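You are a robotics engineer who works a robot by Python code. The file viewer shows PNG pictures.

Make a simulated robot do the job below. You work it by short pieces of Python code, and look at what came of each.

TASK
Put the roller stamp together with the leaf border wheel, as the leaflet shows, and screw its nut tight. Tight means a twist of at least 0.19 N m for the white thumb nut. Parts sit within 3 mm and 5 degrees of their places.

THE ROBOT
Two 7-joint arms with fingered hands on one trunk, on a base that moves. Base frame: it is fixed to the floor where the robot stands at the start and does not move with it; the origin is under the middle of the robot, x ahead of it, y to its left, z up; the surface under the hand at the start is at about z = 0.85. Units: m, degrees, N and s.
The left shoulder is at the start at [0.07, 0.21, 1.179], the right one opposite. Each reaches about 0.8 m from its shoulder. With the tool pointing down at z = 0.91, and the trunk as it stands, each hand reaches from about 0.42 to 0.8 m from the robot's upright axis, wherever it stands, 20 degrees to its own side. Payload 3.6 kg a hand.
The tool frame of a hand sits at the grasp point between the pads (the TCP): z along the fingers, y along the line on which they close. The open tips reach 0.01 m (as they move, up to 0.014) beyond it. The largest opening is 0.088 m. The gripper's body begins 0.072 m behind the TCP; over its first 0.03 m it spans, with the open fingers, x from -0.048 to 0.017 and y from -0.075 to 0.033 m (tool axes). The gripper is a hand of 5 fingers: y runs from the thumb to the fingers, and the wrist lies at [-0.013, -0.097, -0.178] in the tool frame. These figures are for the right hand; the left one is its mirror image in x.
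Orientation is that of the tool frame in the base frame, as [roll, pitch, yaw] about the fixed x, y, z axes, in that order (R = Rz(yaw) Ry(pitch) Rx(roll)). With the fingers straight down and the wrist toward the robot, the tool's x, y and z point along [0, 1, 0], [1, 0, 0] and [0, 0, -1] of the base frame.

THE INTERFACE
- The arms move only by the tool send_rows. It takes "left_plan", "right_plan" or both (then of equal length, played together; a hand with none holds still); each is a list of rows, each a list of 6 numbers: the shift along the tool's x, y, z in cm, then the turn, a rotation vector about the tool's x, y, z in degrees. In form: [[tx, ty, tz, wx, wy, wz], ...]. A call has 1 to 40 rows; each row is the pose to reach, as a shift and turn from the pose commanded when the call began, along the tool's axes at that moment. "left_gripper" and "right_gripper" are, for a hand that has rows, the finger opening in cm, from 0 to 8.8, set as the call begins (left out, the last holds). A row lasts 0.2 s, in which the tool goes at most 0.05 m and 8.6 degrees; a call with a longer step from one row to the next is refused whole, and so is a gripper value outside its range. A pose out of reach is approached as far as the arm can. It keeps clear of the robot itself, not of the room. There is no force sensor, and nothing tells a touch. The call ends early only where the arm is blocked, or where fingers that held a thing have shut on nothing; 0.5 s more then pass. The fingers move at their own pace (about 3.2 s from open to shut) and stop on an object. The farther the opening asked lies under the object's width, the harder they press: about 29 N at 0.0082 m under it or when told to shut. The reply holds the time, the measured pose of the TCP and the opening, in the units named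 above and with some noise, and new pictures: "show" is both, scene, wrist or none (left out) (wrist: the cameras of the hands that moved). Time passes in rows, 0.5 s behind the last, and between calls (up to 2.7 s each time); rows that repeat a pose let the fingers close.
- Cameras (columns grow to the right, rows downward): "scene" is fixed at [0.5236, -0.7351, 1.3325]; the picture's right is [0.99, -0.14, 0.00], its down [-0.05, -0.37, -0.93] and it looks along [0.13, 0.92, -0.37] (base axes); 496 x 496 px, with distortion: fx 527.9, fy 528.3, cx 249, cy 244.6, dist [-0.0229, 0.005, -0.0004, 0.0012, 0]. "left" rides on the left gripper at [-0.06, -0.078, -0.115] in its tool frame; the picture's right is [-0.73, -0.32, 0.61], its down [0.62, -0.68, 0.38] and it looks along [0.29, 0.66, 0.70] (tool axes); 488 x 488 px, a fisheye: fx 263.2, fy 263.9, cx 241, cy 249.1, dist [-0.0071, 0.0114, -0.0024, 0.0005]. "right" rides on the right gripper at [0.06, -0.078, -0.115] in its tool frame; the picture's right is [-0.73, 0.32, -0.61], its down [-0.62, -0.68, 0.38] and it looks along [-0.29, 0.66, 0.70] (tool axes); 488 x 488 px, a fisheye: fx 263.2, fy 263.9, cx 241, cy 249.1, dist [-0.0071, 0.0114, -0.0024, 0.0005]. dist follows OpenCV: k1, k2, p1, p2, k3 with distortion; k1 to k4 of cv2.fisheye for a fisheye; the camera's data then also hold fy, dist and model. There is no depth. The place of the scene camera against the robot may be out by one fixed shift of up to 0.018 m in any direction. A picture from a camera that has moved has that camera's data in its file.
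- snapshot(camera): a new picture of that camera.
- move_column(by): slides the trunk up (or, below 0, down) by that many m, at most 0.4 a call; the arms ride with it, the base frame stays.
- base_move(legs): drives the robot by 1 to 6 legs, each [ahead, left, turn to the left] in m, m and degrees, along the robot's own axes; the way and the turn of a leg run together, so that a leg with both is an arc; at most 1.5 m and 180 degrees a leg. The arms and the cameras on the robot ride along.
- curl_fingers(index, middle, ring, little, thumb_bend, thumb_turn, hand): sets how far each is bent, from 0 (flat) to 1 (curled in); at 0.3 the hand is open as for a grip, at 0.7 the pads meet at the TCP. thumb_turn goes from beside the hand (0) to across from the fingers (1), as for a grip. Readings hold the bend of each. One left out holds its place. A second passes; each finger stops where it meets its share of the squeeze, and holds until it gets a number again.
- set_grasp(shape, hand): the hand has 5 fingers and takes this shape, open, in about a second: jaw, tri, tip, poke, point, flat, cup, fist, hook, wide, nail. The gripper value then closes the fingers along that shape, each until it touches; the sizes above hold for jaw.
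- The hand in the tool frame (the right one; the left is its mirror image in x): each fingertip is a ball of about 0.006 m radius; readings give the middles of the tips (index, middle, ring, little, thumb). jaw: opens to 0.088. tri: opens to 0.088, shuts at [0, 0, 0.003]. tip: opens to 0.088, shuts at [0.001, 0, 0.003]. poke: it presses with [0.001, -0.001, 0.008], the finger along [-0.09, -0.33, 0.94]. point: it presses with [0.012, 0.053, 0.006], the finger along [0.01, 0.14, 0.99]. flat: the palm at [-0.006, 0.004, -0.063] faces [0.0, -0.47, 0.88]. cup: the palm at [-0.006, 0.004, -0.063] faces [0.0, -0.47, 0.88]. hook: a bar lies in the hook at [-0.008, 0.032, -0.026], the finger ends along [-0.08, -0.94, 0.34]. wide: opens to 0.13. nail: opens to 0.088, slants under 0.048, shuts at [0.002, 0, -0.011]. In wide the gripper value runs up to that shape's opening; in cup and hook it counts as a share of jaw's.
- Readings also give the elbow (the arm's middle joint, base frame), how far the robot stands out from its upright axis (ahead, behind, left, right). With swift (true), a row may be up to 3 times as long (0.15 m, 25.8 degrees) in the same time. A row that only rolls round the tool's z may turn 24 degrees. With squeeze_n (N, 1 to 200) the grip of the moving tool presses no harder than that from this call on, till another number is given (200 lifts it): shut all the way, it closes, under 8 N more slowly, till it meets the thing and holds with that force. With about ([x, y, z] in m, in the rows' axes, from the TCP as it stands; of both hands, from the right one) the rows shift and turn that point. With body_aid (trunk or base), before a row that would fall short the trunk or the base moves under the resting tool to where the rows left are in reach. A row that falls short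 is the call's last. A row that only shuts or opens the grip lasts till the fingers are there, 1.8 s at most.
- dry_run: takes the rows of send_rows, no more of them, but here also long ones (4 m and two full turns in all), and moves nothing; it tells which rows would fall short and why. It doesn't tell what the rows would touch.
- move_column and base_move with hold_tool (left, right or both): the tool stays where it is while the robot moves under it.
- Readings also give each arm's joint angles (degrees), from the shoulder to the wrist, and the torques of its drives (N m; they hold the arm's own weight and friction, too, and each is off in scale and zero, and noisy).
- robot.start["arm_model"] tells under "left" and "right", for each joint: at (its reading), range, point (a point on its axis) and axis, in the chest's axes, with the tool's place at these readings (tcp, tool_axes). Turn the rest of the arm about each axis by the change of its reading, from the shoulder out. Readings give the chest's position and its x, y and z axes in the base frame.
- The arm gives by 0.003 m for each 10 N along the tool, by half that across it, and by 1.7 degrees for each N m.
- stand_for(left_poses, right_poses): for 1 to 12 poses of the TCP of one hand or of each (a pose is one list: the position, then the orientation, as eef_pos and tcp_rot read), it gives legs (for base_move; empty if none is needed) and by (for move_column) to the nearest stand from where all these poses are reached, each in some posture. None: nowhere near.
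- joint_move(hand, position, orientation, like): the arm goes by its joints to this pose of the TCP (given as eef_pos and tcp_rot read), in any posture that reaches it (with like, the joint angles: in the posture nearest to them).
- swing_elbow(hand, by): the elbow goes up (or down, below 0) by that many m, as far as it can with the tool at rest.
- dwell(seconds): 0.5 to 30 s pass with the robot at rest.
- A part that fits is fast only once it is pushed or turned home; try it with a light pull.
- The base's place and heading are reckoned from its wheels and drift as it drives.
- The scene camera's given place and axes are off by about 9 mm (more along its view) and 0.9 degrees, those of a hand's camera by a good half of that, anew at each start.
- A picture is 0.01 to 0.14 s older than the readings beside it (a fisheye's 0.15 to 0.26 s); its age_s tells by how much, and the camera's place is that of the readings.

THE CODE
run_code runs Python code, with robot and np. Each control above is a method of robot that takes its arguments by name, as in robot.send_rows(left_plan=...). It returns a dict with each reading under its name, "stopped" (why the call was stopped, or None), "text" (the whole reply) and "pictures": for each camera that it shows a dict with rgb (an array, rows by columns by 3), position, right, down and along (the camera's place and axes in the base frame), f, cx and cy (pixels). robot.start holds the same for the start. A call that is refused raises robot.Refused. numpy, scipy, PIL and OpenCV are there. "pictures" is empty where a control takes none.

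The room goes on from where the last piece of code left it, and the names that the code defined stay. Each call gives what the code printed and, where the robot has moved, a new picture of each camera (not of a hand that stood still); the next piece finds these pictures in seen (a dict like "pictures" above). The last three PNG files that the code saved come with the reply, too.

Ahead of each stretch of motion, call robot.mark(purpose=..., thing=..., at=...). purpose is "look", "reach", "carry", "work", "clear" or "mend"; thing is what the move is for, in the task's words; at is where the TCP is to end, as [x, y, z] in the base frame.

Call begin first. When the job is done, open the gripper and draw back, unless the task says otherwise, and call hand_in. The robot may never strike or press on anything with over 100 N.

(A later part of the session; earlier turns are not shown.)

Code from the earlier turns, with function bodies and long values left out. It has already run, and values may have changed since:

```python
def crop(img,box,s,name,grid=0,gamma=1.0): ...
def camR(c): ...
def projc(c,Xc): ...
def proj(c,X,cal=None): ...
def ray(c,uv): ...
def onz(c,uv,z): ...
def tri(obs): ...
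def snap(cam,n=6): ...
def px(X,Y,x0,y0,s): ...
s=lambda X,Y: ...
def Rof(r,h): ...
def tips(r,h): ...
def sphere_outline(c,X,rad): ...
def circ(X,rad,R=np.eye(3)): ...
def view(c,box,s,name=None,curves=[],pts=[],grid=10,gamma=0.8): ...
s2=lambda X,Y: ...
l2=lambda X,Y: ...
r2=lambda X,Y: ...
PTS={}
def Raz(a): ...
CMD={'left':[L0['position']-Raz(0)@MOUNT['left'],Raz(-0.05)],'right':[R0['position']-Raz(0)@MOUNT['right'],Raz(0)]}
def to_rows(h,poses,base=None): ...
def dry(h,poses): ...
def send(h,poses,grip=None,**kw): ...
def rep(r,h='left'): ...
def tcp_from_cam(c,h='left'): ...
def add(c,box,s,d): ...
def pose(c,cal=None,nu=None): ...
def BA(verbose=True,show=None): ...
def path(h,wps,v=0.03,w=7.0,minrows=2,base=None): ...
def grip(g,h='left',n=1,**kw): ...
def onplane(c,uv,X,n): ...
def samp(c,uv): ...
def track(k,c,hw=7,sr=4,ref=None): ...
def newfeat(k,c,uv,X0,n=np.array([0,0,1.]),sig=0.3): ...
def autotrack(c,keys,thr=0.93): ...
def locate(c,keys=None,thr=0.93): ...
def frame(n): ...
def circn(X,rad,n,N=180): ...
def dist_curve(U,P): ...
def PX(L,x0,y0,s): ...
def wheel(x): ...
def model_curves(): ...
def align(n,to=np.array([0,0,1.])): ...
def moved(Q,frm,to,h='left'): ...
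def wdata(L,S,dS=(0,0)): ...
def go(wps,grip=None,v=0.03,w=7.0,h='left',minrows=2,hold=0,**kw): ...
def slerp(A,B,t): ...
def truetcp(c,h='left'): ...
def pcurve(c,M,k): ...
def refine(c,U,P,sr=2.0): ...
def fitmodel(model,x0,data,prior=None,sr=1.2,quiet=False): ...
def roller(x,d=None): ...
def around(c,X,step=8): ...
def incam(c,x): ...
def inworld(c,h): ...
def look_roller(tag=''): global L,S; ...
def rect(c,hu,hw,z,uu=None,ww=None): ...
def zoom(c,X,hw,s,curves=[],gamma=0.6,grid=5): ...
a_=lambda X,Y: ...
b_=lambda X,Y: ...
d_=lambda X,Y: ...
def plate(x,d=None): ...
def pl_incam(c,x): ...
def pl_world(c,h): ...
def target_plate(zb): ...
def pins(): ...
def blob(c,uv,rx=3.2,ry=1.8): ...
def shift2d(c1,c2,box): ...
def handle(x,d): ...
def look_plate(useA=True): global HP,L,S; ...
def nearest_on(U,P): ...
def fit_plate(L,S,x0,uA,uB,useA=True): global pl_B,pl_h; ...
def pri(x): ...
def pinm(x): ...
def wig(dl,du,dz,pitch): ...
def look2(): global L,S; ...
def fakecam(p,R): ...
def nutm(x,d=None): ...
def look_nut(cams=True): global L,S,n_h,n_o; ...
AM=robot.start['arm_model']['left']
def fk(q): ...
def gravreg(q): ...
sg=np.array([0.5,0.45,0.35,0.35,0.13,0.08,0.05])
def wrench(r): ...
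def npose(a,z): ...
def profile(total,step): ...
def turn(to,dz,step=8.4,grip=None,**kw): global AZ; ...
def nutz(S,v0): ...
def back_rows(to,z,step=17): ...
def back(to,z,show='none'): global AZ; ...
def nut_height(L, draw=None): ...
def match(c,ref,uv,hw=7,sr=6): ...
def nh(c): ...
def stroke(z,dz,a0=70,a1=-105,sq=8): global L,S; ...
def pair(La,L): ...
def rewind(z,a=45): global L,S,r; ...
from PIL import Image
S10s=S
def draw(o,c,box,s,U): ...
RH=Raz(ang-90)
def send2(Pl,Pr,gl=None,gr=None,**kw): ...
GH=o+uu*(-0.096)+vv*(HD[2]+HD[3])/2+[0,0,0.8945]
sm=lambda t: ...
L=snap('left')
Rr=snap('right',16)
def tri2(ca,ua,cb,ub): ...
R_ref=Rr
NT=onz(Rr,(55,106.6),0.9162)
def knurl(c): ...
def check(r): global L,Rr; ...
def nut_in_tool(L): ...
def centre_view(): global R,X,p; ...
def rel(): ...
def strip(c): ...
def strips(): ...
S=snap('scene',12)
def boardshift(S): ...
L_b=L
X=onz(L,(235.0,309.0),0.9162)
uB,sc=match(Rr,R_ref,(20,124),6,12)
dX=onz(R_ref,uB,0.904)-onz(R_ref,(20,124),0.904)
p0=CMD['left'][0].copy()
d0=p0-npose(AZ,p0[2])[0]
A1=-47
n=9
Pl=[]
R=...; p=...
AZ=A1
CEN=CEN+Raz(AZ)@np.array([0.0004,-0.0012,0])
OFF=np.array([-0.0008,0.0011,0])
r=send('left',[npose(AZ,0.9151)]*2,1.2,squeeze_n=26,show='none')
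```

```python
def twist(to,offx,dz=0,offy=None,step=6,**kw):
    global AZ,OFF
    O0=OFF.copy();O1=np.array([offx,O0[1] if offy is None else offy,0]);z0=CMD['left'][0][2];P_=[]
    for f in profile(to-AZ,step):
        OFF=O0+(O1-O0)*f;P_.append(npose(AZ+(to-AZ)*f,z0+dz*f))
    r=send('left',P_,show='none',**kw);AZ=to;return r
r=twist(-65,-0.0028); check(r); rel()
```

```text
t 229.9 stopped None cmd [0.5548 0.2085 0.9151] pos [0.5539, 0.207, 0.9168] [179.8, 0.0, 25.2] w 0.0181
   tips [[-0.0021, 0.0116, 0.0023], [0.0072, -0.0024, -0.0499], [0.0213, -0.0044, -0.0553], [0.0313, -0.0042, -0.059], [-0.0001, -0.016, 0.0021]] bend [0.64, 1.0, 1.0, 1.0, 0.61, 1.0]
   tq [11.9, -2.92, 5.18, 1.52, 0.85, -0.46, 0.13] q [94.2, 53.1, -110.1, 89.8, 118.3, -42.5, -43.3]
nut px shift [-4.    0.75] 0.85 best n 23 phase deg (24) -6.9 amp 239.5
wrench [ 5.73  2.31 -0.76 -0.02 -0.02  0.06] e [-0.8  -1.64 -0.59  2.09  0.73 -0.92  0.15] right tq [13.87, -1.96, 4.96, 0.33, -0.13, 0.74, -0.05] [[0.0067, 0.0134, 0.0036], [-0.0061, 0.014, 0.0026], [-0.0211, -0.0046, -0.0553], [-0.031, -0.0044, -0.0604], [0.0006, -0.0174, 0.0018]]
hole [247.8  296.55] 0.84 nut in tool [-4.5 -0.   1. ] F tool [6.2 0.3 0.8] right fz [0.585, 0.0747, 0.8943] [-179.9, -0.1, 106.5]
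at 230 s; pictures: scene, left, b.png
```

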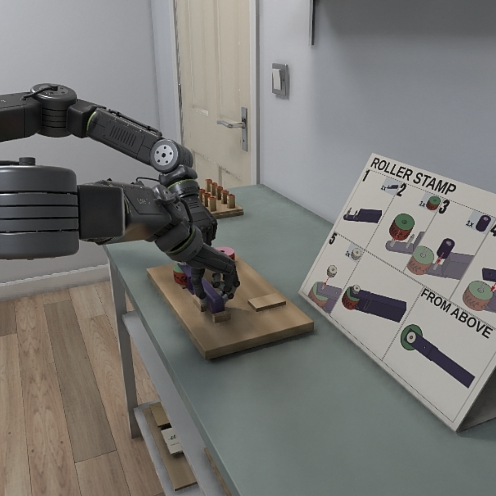

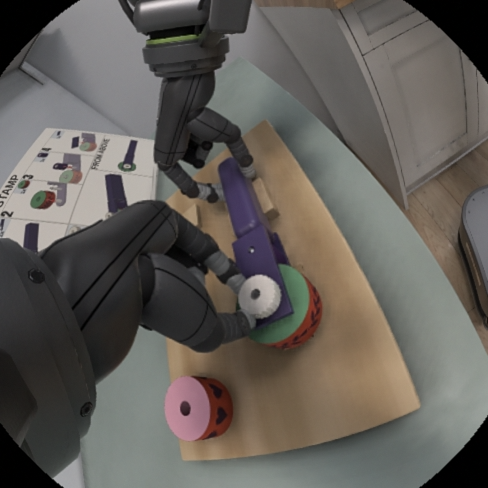

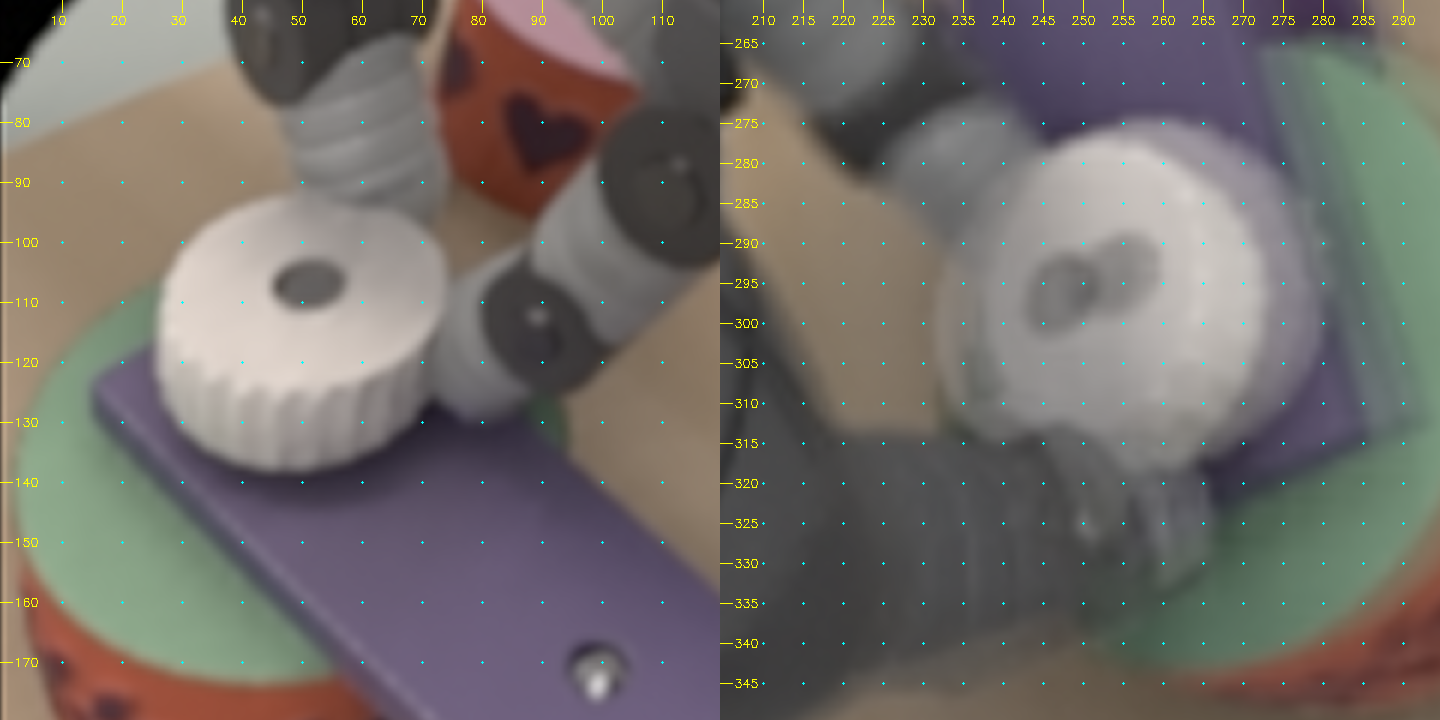

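```python
r=robot.dwell(seconds=0.5); rep(r); check(r)
uv,sc=match(L,L_b,(235.0,309.0),7,28); X=onz(L,uv,0.9162); p,R=tcp_from_cam(L); w=wrench(r)[0]
print(uv,sc,((X-p)@R*1000).round(1),(w[:3]@R).round(1))
T=p+np.array(r['left_fingertips'])@R.T
view(L,(205,250,305,350),10,'d.png',[circ(X,0.0118)],list(T[[0,4]]),gamma=0.7,grid=5)
```

```text
t 230.7 stopped None cmd [0.5548 0.2085 0.9151] pos [0.5528, 0.2062, 0.9183] [179.8, 0.1, 25.0] w 0.0068
   tips [[-0.0007, 0.0039, 0.0017], [0.0072, -0.0024, -0.0499], [0.0213, -0.0044, -0.0553], [0.0313, -0.0042, -0.059], [0.0031, -0.0025, -0.0001]] bend [0.71, 1.0, 1.0, 1.0, 0.68, 1.0]
   tq [11.45, -0.59, 4.31, 0.02, 0.27, -0.57, 0.0] q [94.2, 52.9, -110.0, 89.7, 118.4, -42.6, -43.5]
nut px shift [-8.    3.25] 0.86 best n 23 phase deg (24) 6.89 amp 289.0
wrench [ 4.74 -1.87  0.27  0.01 -0.01  0.05] e [-1.29  0.69 -1.46  0.6   0.15 -1.02  0.02] right tq [14.84, 0.04, 4.2, -1.96, -0.64, -0.05, -0.21] [[0.0075, 0.0132, 0.0022], [-0.0068, 0.0133, 0.0023], [-0.0211, -0.0046, -0.0553], [-0.031, -0.0044, -0.0604], [0.0001, -0.019, 0.0035]]
[261.75 294.  ] 0.9640647 [-13.3  -4.5   1.1] [ 3.5  3.7 -0.3]
at 231 s; pictures: scene, left, c.png, d.png
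```

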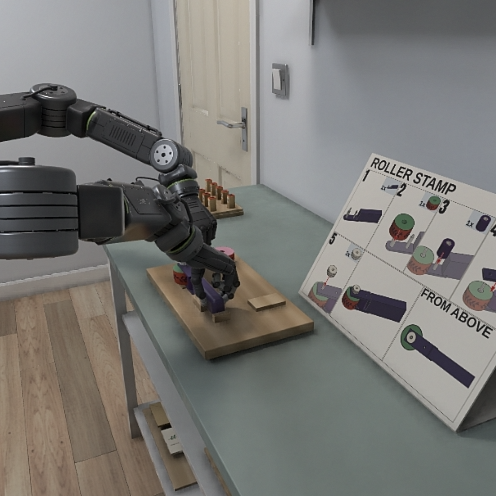

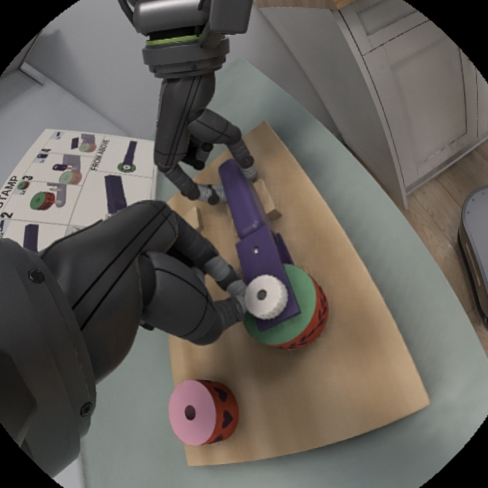

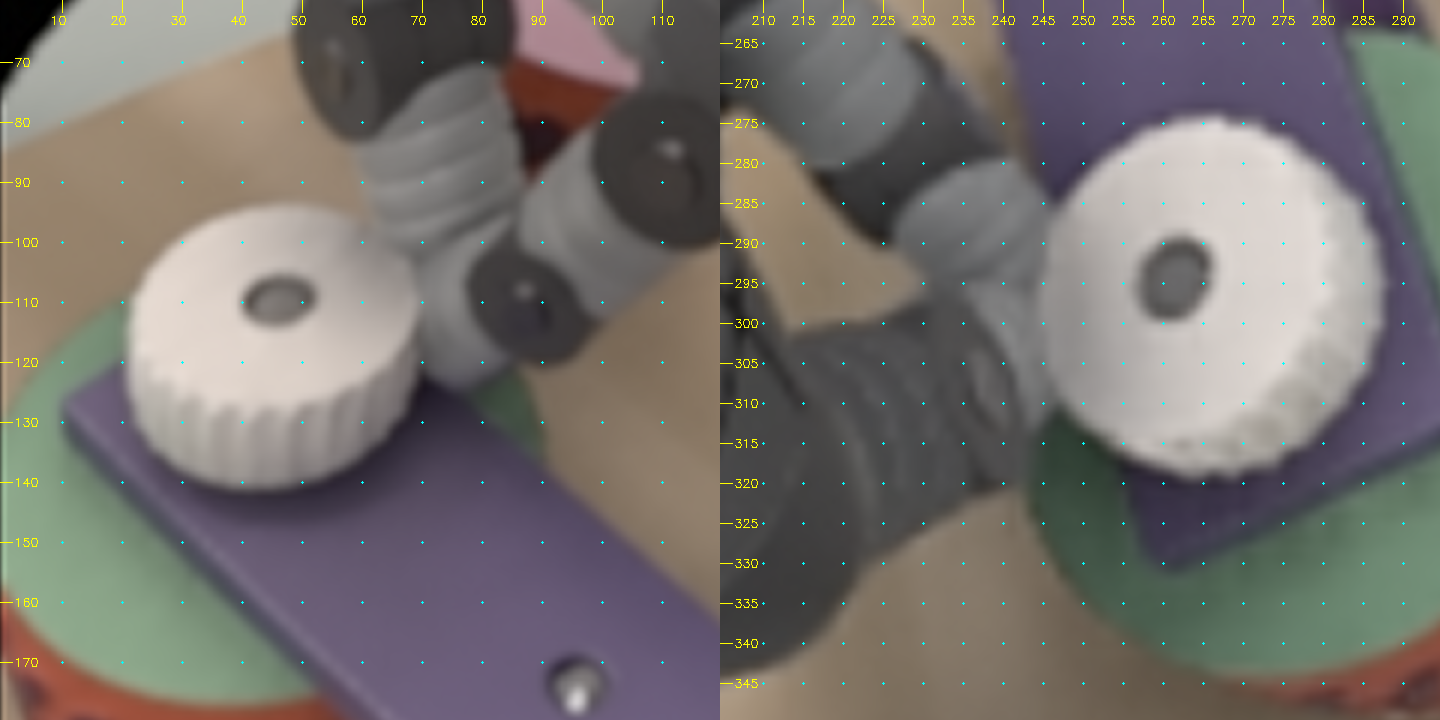

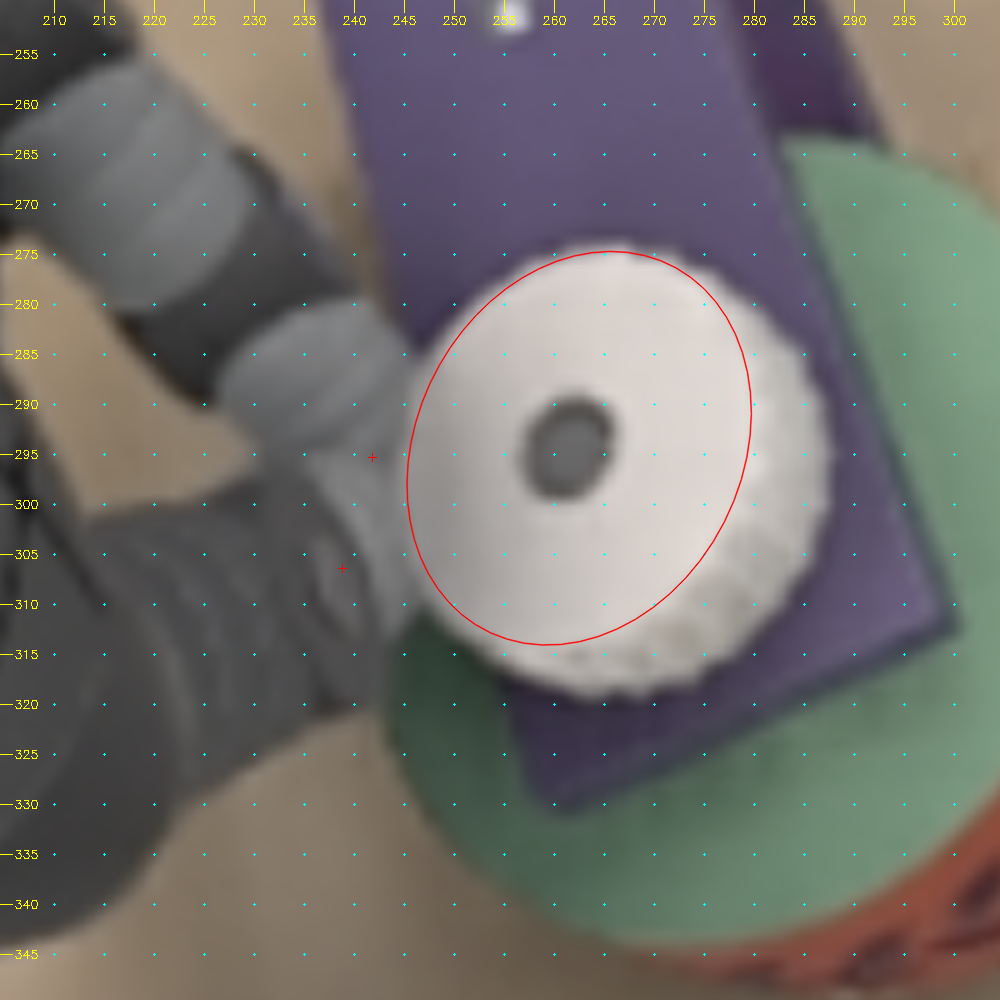

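```python
robot.mark(purpose='mend',thing='roller stamp handle',at=(GH-[0,0,0.005]).round(4).tolist())
AMR=robot.start['arm_model']['right']
def fkR(q):
    global AM
    o_=AM;AM=AMR
    try: return fk(q)
    finally: AM=o_
def dwR(r1,r0):
    e=np.array(r1['right_joint torques'])-np.array(r0['right_joint torques']);J=fkR(r1['right_joint angles'])[1]
    A=np.r_[-J.T/sg[:,None],np.diag(1/np.array([30,30,30,0.15,0.15,0.15]))];return np.linalg.lstsq(A,np.r_[e/sg,np.zeros(6)],rcond=None)[0].round(2)
rb=grip(4.0,show='none'); R_p0=snap('right',8); L_p0=snap('left',8); print(rb['right_joint torques'],rb['right_fingertips'],tcp_from_cam(R_p0,'right')[0])
r=go([(GH-[0,0,0.005],RH)],h='right',minrows=3,show='none'); R_p1=snap('right',8); L_p1=snap('left',8); r_p1=r
print(dwR(r,rb),tcp_from_cam(R_p1,'right')[0])
Image.fromarray(np.hstack([view(c,(180,220,300,360),6,gamma=0.7,grid=10) for c in (R_p0,R_p1)])).save('a.png')
Image.fromarray(np.hstack([view(c,(170,130,280,240),7,gamma=0.7,grid=10) for c in (L_p0,L_p1)])).save('b.png')
```

```text
t 232.0 stopped None cmd [0.5548 0.2085 0.9151] pos [0.5528, 0.2057, 0.9169] [179.8, 0.2, 25.1] w 0.041
   tips [[0.0001, 0.0259, 0.0025], [0.0084, -0.0028, -0.0387], [0.0217, -0.005, -0.0468], [0.0314, -0.0067, -0.0524], [-0.0005, -0.0266, 0.0018]] bend [0.51, 0.93, 0.95, 0.96, 0.52, 1.0]
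   tq [12.87, -1.09, 5.83, -0.4, 0.12, 0.37, -0.02] q [94.1, 53.0, -110.1, 89.7, 118.3, -42.6, -43.3]
[15.22, 0.22, 4.9, -0.63, -0.67, 0.29, -0.1] [[0.0086, 0.0142, 0.0022], [-0.0069, 0.0132, 0.0038], [-0.0211, -0.0046, -0.0553], [-0.031, -0.0044, -0.0604], [0.001, -0.0168, 0.0021]] [0.5845 0.0753 0.8944]
t 232.8 stopped None cmd [0.5851 0.0763 0.8895] pos [0.5851, 0.0755, 0.8931] [179.9, -0.1, 106.6] w 0.0187
   tips [[0.0086, 0.0142, 0.0022], [-0.0069, 0.0132, 0.0038], [-0.0211, -0.0046, -0.0553], [-0.031, -0.0044, -0.0604], [0.0013, -0.0184, 0.0021]] bend [0.64, 0.63, 1.0, 1.0, 0.59, 1.0]
   tq [11.78, -0.84, 3.31, -0.96, -0.3, 0.15, -0.2] q [90.1, 6.5, -109.6, 78.7, 56.4, -53.8, 73.1]
[-1.27 -1.5   6.64  0.14 -0.05 -0.  ] [0.5848 0.0753 0.8942]
at 233 s; pictures: scene, left, a.png, b.png
```

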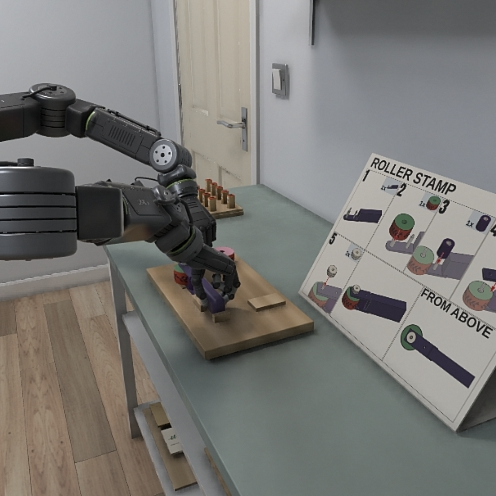

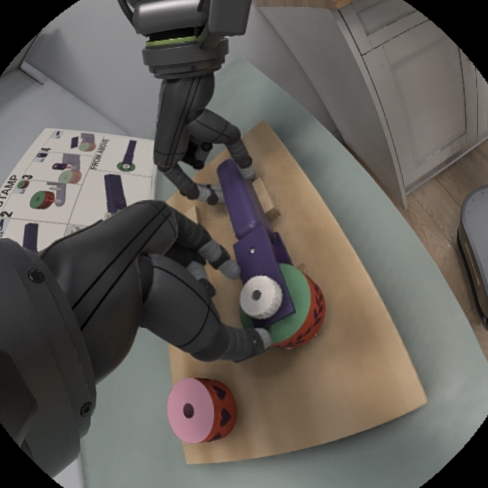

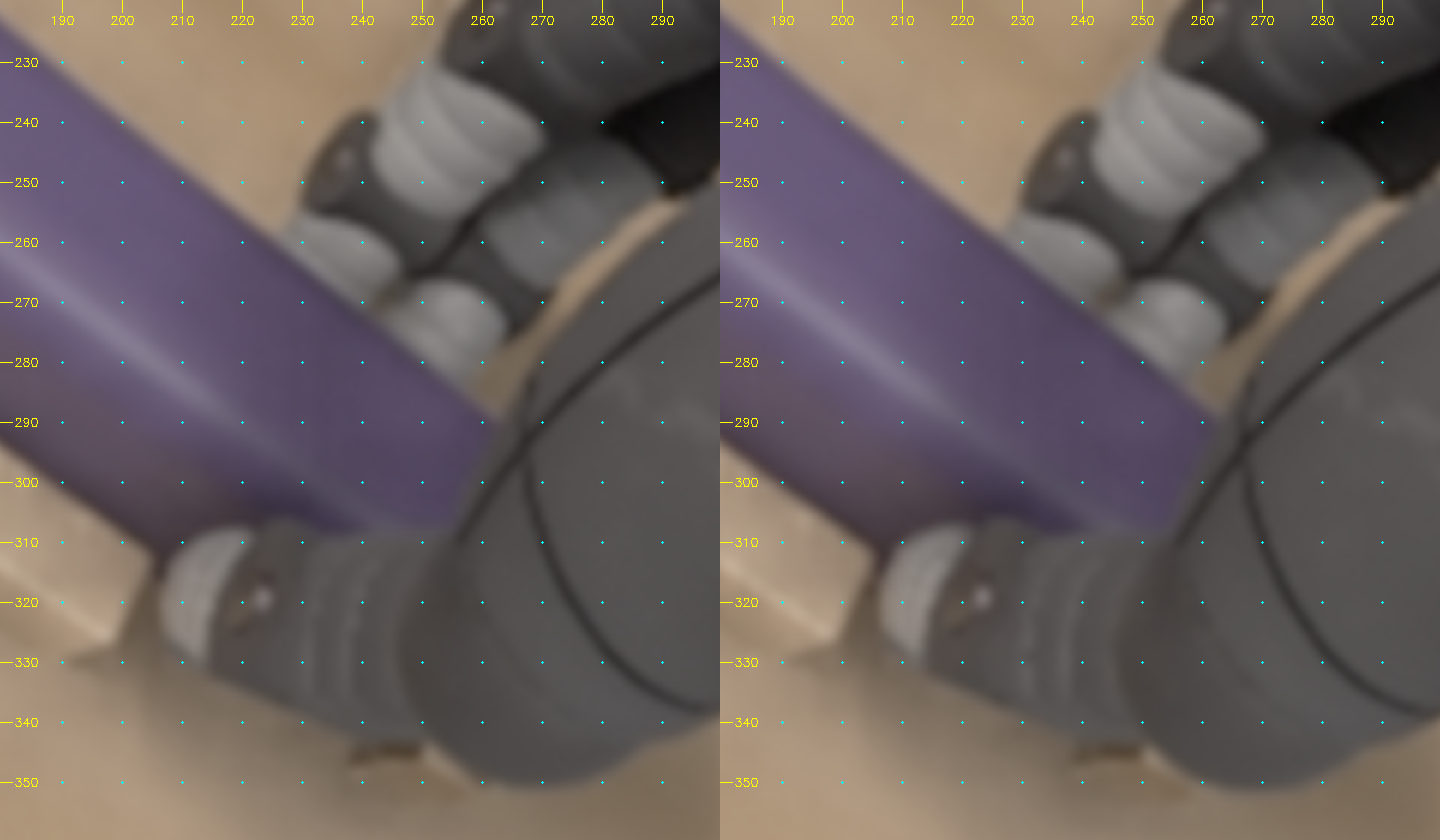

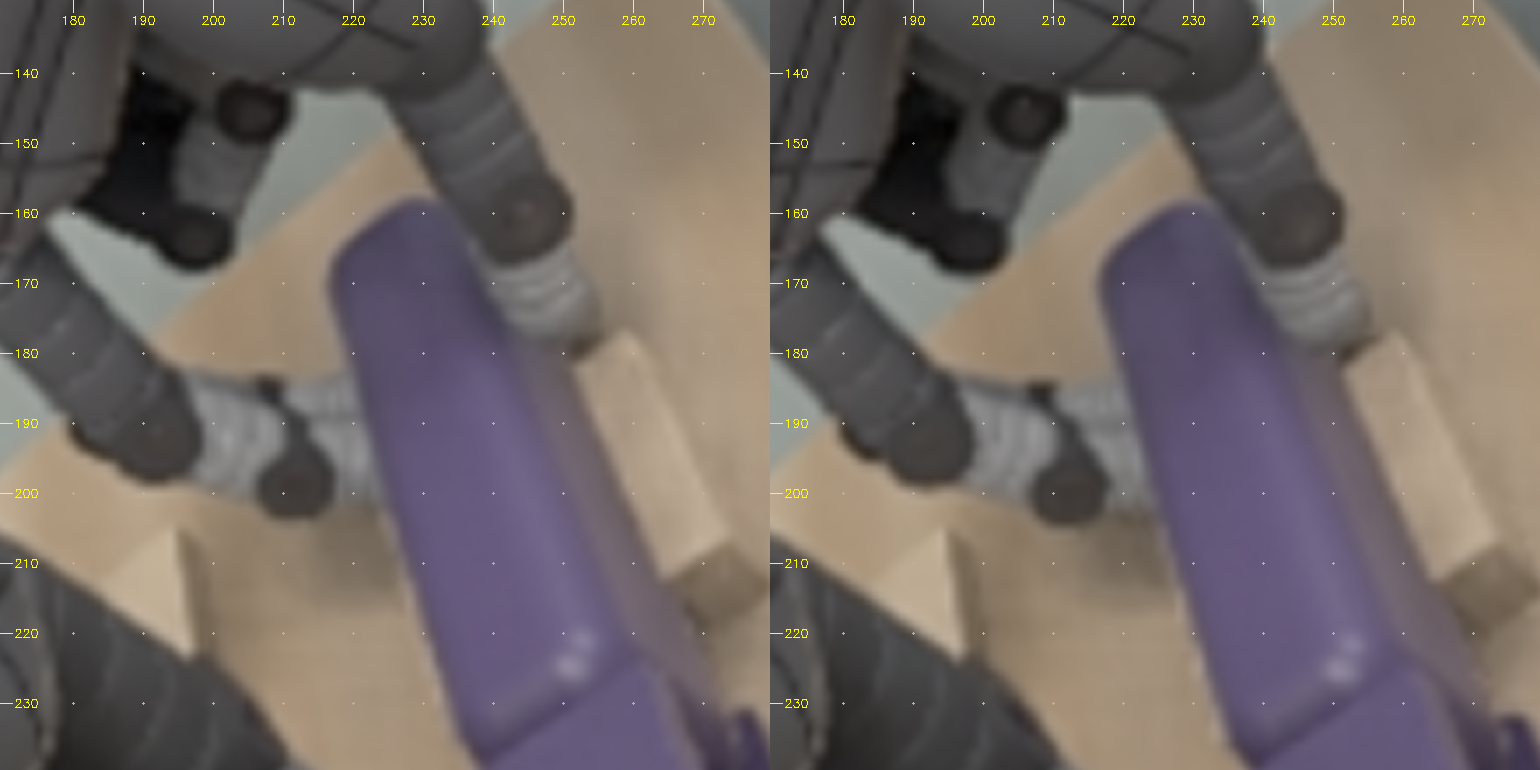

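```python
r=go([(GH-[0,0,0.010],RH)],h='right',minrows=3,hold=2,show='none'); R_p2=snap('right',8); L_p2=snap('left',8); r_p2=r
print(dwR(r,rb),tcp_from_cam(R_p2,'right')[0], r['chest position'],rb['chest position'],r['chest axes'],rb['chest axes'])
for c in (R_p1,R_p2): print([ (shift2d(R_p0,c,b)[:2]).round(2) for b in [(190,305,205,335),(130,255,160,290),(35,95,60,120),(212,305,232,332),(228,236,250,262)]])
for c in (L_p1,L_p2): print([ (shift2d(L_p0,c,b)[:2]).round(2) for b in [(235,150,255,175),(203,188,220,206),(214,154,232,170),(255,200,278,222)]])
Image.fromarray(np.hstack([view(c,(180,220,300,360),6,gamma=0.7,grid=10) for c in (R_p0,R_p2)])).save('a.png')
S=snap('scene',24);view(S,(165,240,255,330),10,'c.png',gamma=0.8,grid=10); boardshift(S)
```

```text
t 233.9 stopped None cmd [0.5851 0.0763 0.8845] pos [0.5847, 0.0775, 0.8921] [179.4, -0.3, 106.8] w 0.0187
   tips [[0.0066, 0.0127, 0.0021], [-0.0077, 0.0133, 0.0028], [-0.0211, -0.0046, -0.0553], [-0.031, -0.0044, -0.0604], [0.0003, -0.0183, 0.0023]] bend [0.65, 0.63, 1.0, 1.0, 0.59, 1.0]
   tq [5.55, 0.12, -1.15, -0.3, 0.68, -0.44, -0.31] q [89.8, 6.4, -109.5, 78.3, 55.9, -53.4, 73.2]
[-0.86 -0.19 18.62  0.05 -0.1  -0.04] [0.5847 0.0768 0.892 ] [0.0013, 0.0025, 1.1733] [0.0047, 0.0015, 1.1745] [[1.0, 0.0, -0.0006], [0.0, 1.0, -0.0007], [0.0006, 0.0007, 1.0]] [[1.0, 0.0, -0.0032], [0.0, 1.0, -0.0012], [0.0032, 0.0012, 1.0]]
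[array([ 0.35, -0.37]), array([ 0.36, -0.42]), array([ 0.35, -1.13]), array([-0.22, -0.31]), array([ 0.01, -0.05])]
[array([1.6, 0.9]), array([0.9 , 0.51]), array([ 0.63, -0.91]), array([-0.19,  0.55]), array([0.87, 0.6 ])]
[array([0.32, 0.77]), array([0.42, 0.83]), array([-0.07,  0.49]), array([-0.1 ,  0.35])]
[array([0.43, 2.24]), array([0.01, 1.81]), array([-0.29,  1.03]), array([-0.65,  0.94])]
b_mm [-6.   -1.25] 0.93 [-9.  5.  0.]
b_pm [-7. -2.] 0.97 [-10.    8.4   0. ]
k2 [-6.25 -1.5 ] 0.98 [-10.    7.1   0. ]
at 234 s; pictures: scene, a.png, c.png
```

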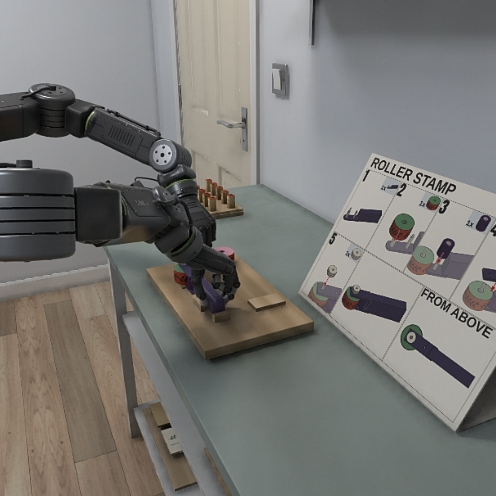

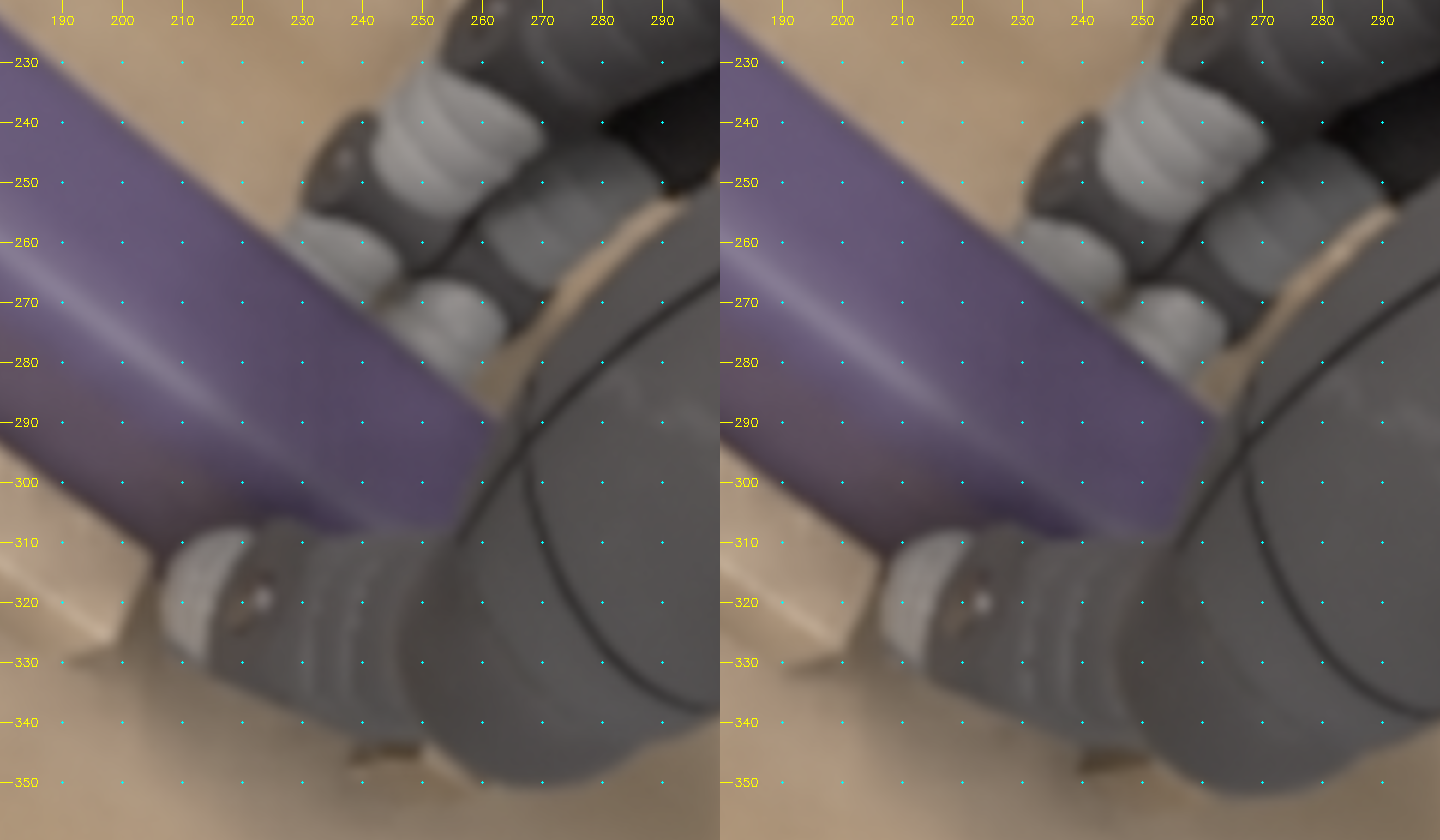

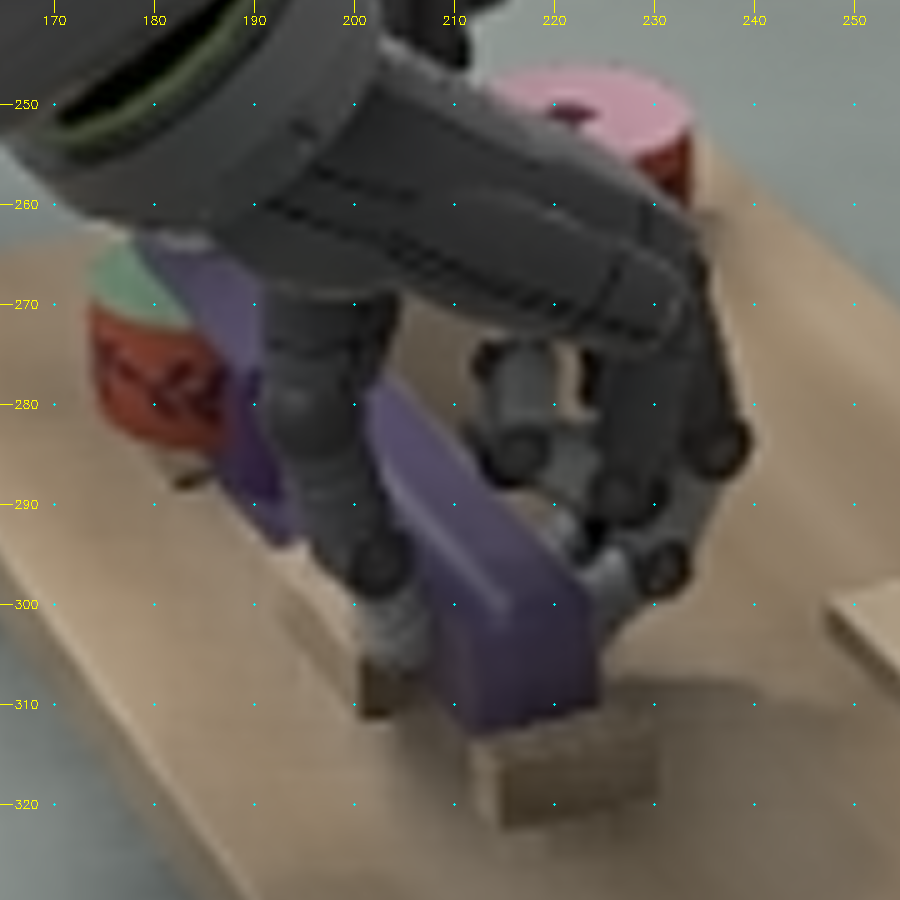

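```python
L=snap('left'); uv,sc=match(L,L_b,(235.0,309.0),7,28); X=onz(L,uv,0.9162); p,R=tcp_from_cam(L); e_=p-CMD['left'][0]
print(uv,sc,X,'tcp-cmd',(e_*1000).round(1),((X-p)@R*1000).round(1))
CEN=np.r_[X[:2]-e_[:2]+[-0.0002,0.0006],0]; OFF=np.array([0.0006,0.0013,0]); zc=0.9172-(e_[2]-0.0008); print(CEN,zc)
robot.mark(purpose='mend',thing='white thumb nut',at=npose(-50,zc)[0].round(4).tolist())
p0=CMD['left'][0].copy(); d0=p0-npose(AZ,zc)[0]; A1=-50; n=6
Pl=[]
for t in np.arange(1,n+1)/n:
    p,R=npose(AZ+(A1-AZ)*sm(t),zc+0.002*np.sin(np.pi*t**0.7)); Pl.append((p+d0*(1-sm(t)),R))
r=send('left',Pl,3.3,show='none'); AZ=A1; check(r); rel(); centre_view()
```

```text
[255.25 295.75] 0.9833065 [0.5427 0.2062 0.9162] tcp-cmd [-2.8 -0.9  2.2] [-9.  -2.7  1.1]
[0.5452 0.2077 0.    ] 0.915761707029589
t 236.5 stopped None cmd [0.5439 0.2083 0.9158] pos [0.5426, 0.2067, 0.9163] [179.7, 0.0, 40.0] w 0.0352
   tips [[-0.0013, 0.0223, 0.0025], [0.0084, -0.0028, -0.0387], [0.0206, -0.0062, -0.0458], [0.0297, -0.0066, -0.0521], [0.0005, -0.0222, 0.0028]] bend [0.55, 0.93, 0.95, 0.96, 0.53, 1.0]
   tq [12.55, -1.79, 5.59, -0.36, -0.1, 0.6, -0.02] q [101.3, 55.0, -119.8, 98.7, 103.3, -32.3, -15.2]
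nut px shift [-5.    1.25] 0.96 best n 22 phase deg (24) -6.51 amp 281.7
wrench [ 0.47 -0.3  -0.79 -0.    0.02 -0.  ] e [ 0.58  0.38 -0.08  0.38 -0.07  0.02  0.  ] right tq [5.98, 0.29, -1.74, -0.47, 0.5, -0.77, -0.36] [[0.0066, 0.0127, 0.0021], [-0.0081, 0.0132, 0.0029], [-0.0211, -0.0046, -0.0553], [-0.031, -0.0044, -0.0604], [0.0003, -0.0183, 0.0023]]
hole [243.3 297.3] 0.98 nut in tool [-2.3  0.4 -0.6] F tool [0.2 0.5 0.8] right fz [0.585, 0.0777, 0.8921] [179.5, -0.3, 106.8]
located 19 ['lgreen', 'lnut', 'cross'] [-0.1  0.5  0.2] [-0.08 -0.02  0.11] rms 0.05
hole [243.3 297.3] 0.98 nut [0.5411 0.2061 0.9162] tcp [0.5424 0.208  0.9158] tcp-cmd [-1.5 -0.3  0.1] nut in tool [-2.18  0.59 -0.36]
located 16 ['lgreen', 'cross'] [-0.6 -0.8  0.5] [ 0.11 -0.07 -0.1 ] rms 0.1
by right [0.5426 0.2066 0.9162]
at 237 s; pictures: scene, left, a.png, d.png
```

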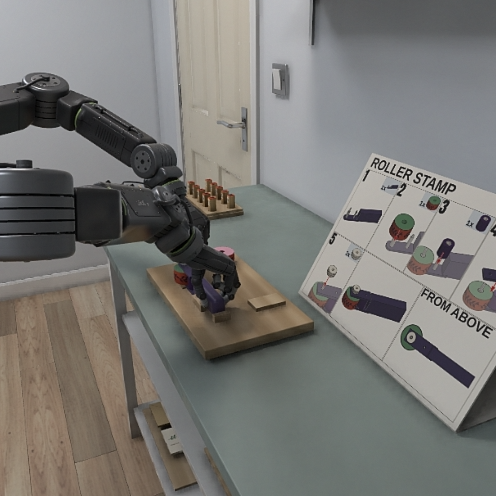

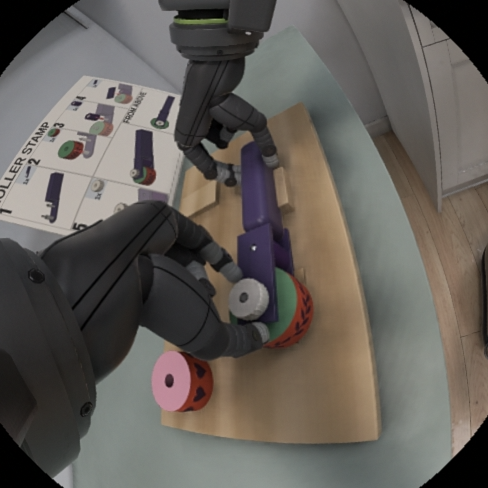

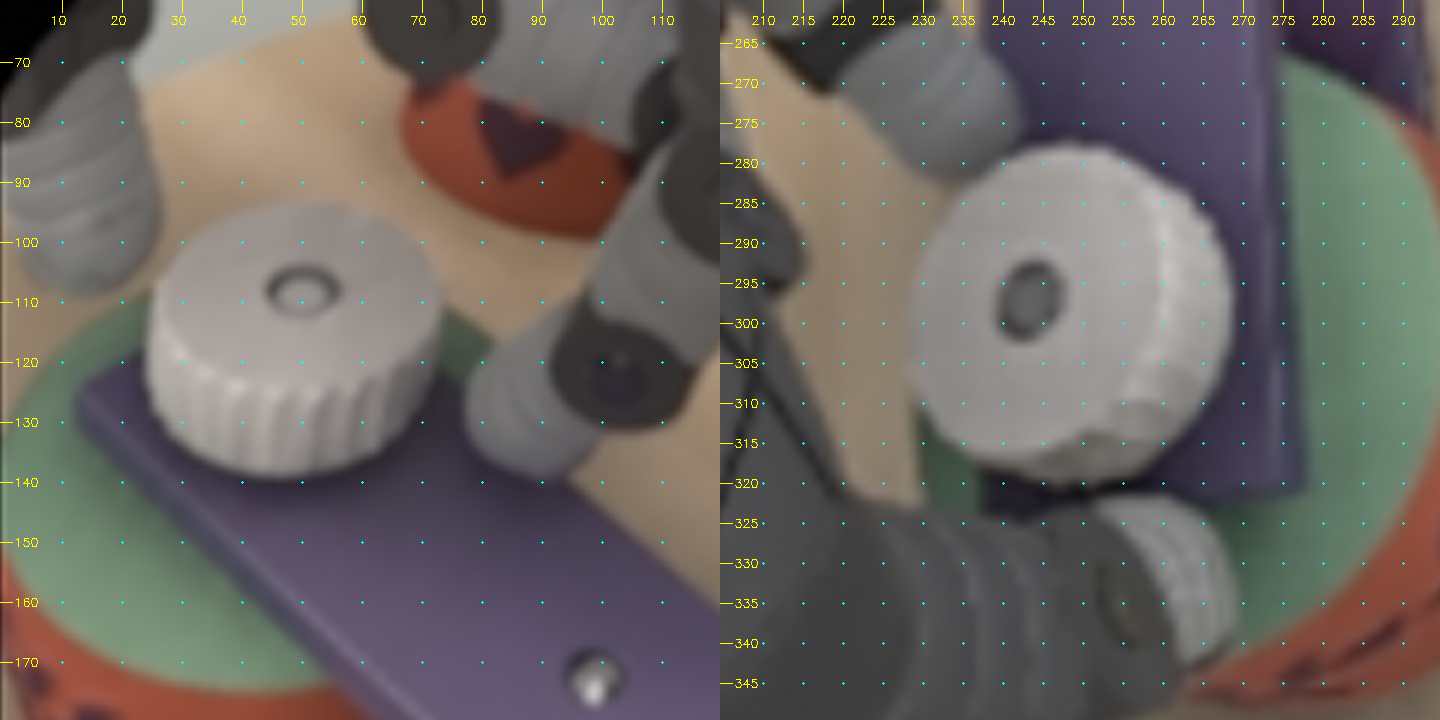

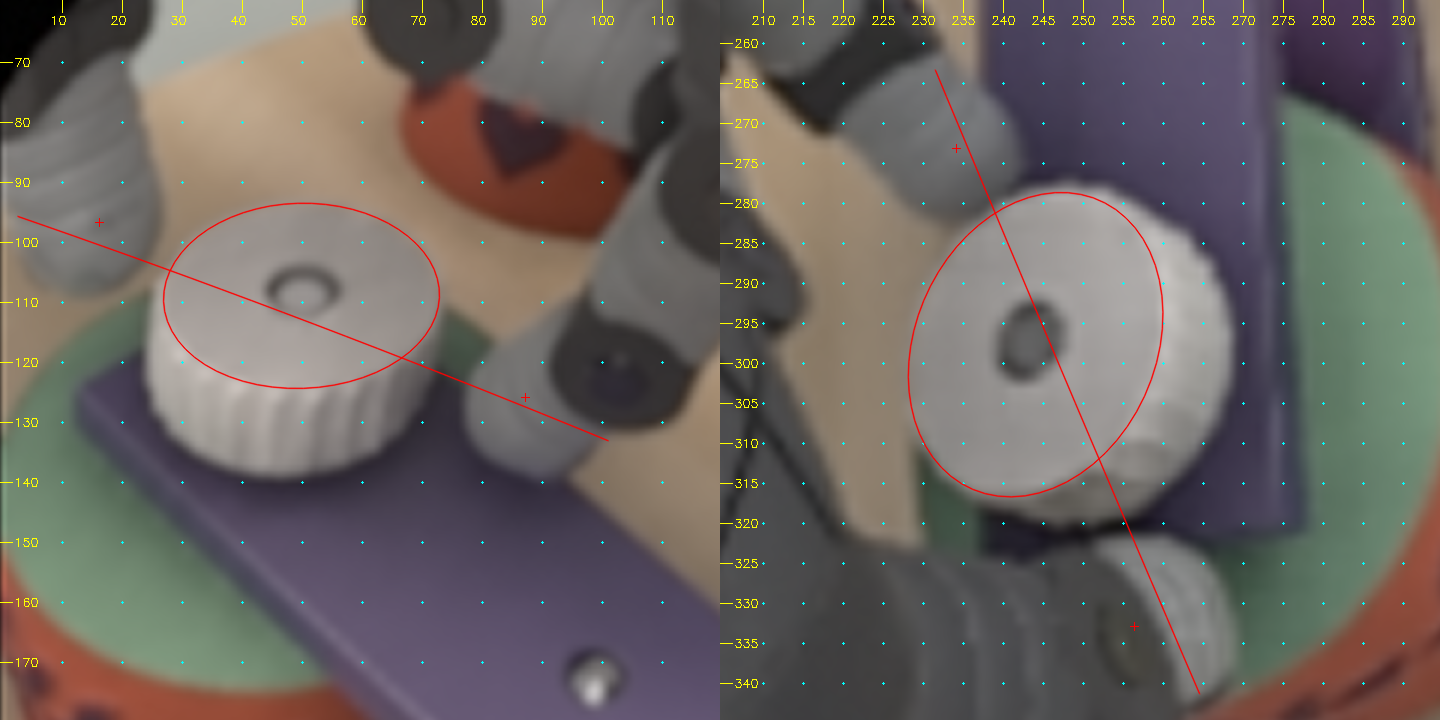

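```python
CEN=CEN+Raz(AZ)@np.array([-0.0028,-0.0007,0]); zc=0.9170
r=send('left',[npose(AZ,zc)],show='none'); L=snap('left'); X,p,R=nut_in_tool(L); nt=(X-p)@R*1000
if abs(nt[0]-0.7)<0.7:
    robot.mark(purpose='work',thing='white thumb nut',at=CMD['left'][0].round(4).tolist())
    r=grip(0,squeeze_n=16,show='none')
check(r); rel(); centre_view()
```

```text
t 237.1 stopped None cmd [0.5413 0.207  0.917 ] pos [0.5399, 0.2062, 0.9188] [179.9, 0.0, 40.0] w 0.0352
   tips [[-0.0013, 0.0223, 0.0025], [0.0084, -0.0028, -0.0387], [0.0206, -0.0062, -0.0458], [0.0297, -0.0066, -0.0521], [0.0005, -0.0222, 0.0028]] bend [0.55, 0.93, 0.95, 0.96, 0.53, 1.0]
   tq [12.64, -1.57, 5.79, -0.32, -0.05, 0.44, -0.02] q [101.7, 55.3, -120.0, 99.5, 102.6, -32.4, -14.2]
located 19 ['lgreen', 'lnut', 'cross'] [ 0.2  0.1 -1. ] [-0.04  0.14  0.11] rms 0.06
hole [242.3  298.05] 0.99 nut [0.5409 0.206  0.9162] tcp [0.5404 0.2077 0.9172] tcp-cmd [-0.9  0.6  0.2] nut in tool [-0.65  1.56  1.05]
nut px shift [-5.    1.25] 0.96 best n 22 phase deg (24) -6.53 amp 284.9
wrench [ 1.72 -1.12 -2.12 -0.    0.02  0.01] e [ 0.75  0.65  0.12  0.41 -0.02 -0.14  0.  ] right tq [5.87, 0.27, -1.62, -0.39, 0.49, -0.8, -0.32] [[0.0066, 0.0127, 0.0021], [-0.0081, 0.0132, 0.0029], [-0.0211, -0.0046, -0.0553], [-0.031, -0.0044, -0.0604], [0.0003, -0.0183, 0.0023]]
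hole [242.3  298.05] 0.99 nut in tool [-0.   2.4  2.3] F tool [0.6 2.  2.1] right fz [0.585, 0.0777, 0.8921] [179.5, -0.3, 106.8]
located 19 ['lgreen', 'lnut', 'cross'] [ 0.2  0.1 -1. ] [-0.04  0.14  0.11] rms 0.06
hole [242.3  298.05] 0.99 nut [0.5409 0.2061 0.9162] tcp [0.5404 0.2077 0.9173] tcp-cmd [-0.9  0.6  0.3] nut in tool [-0.65  1.57  1.05]
located 16 ['lgreen', 'cross'] [-0.5 -0.8  0.5] [ 0.11 -0.07 -0.1 ] rms 0.1
by right [0.5426 0.2066 0.9162]
at 237 s; pictures: scene, b.png, d.png
```

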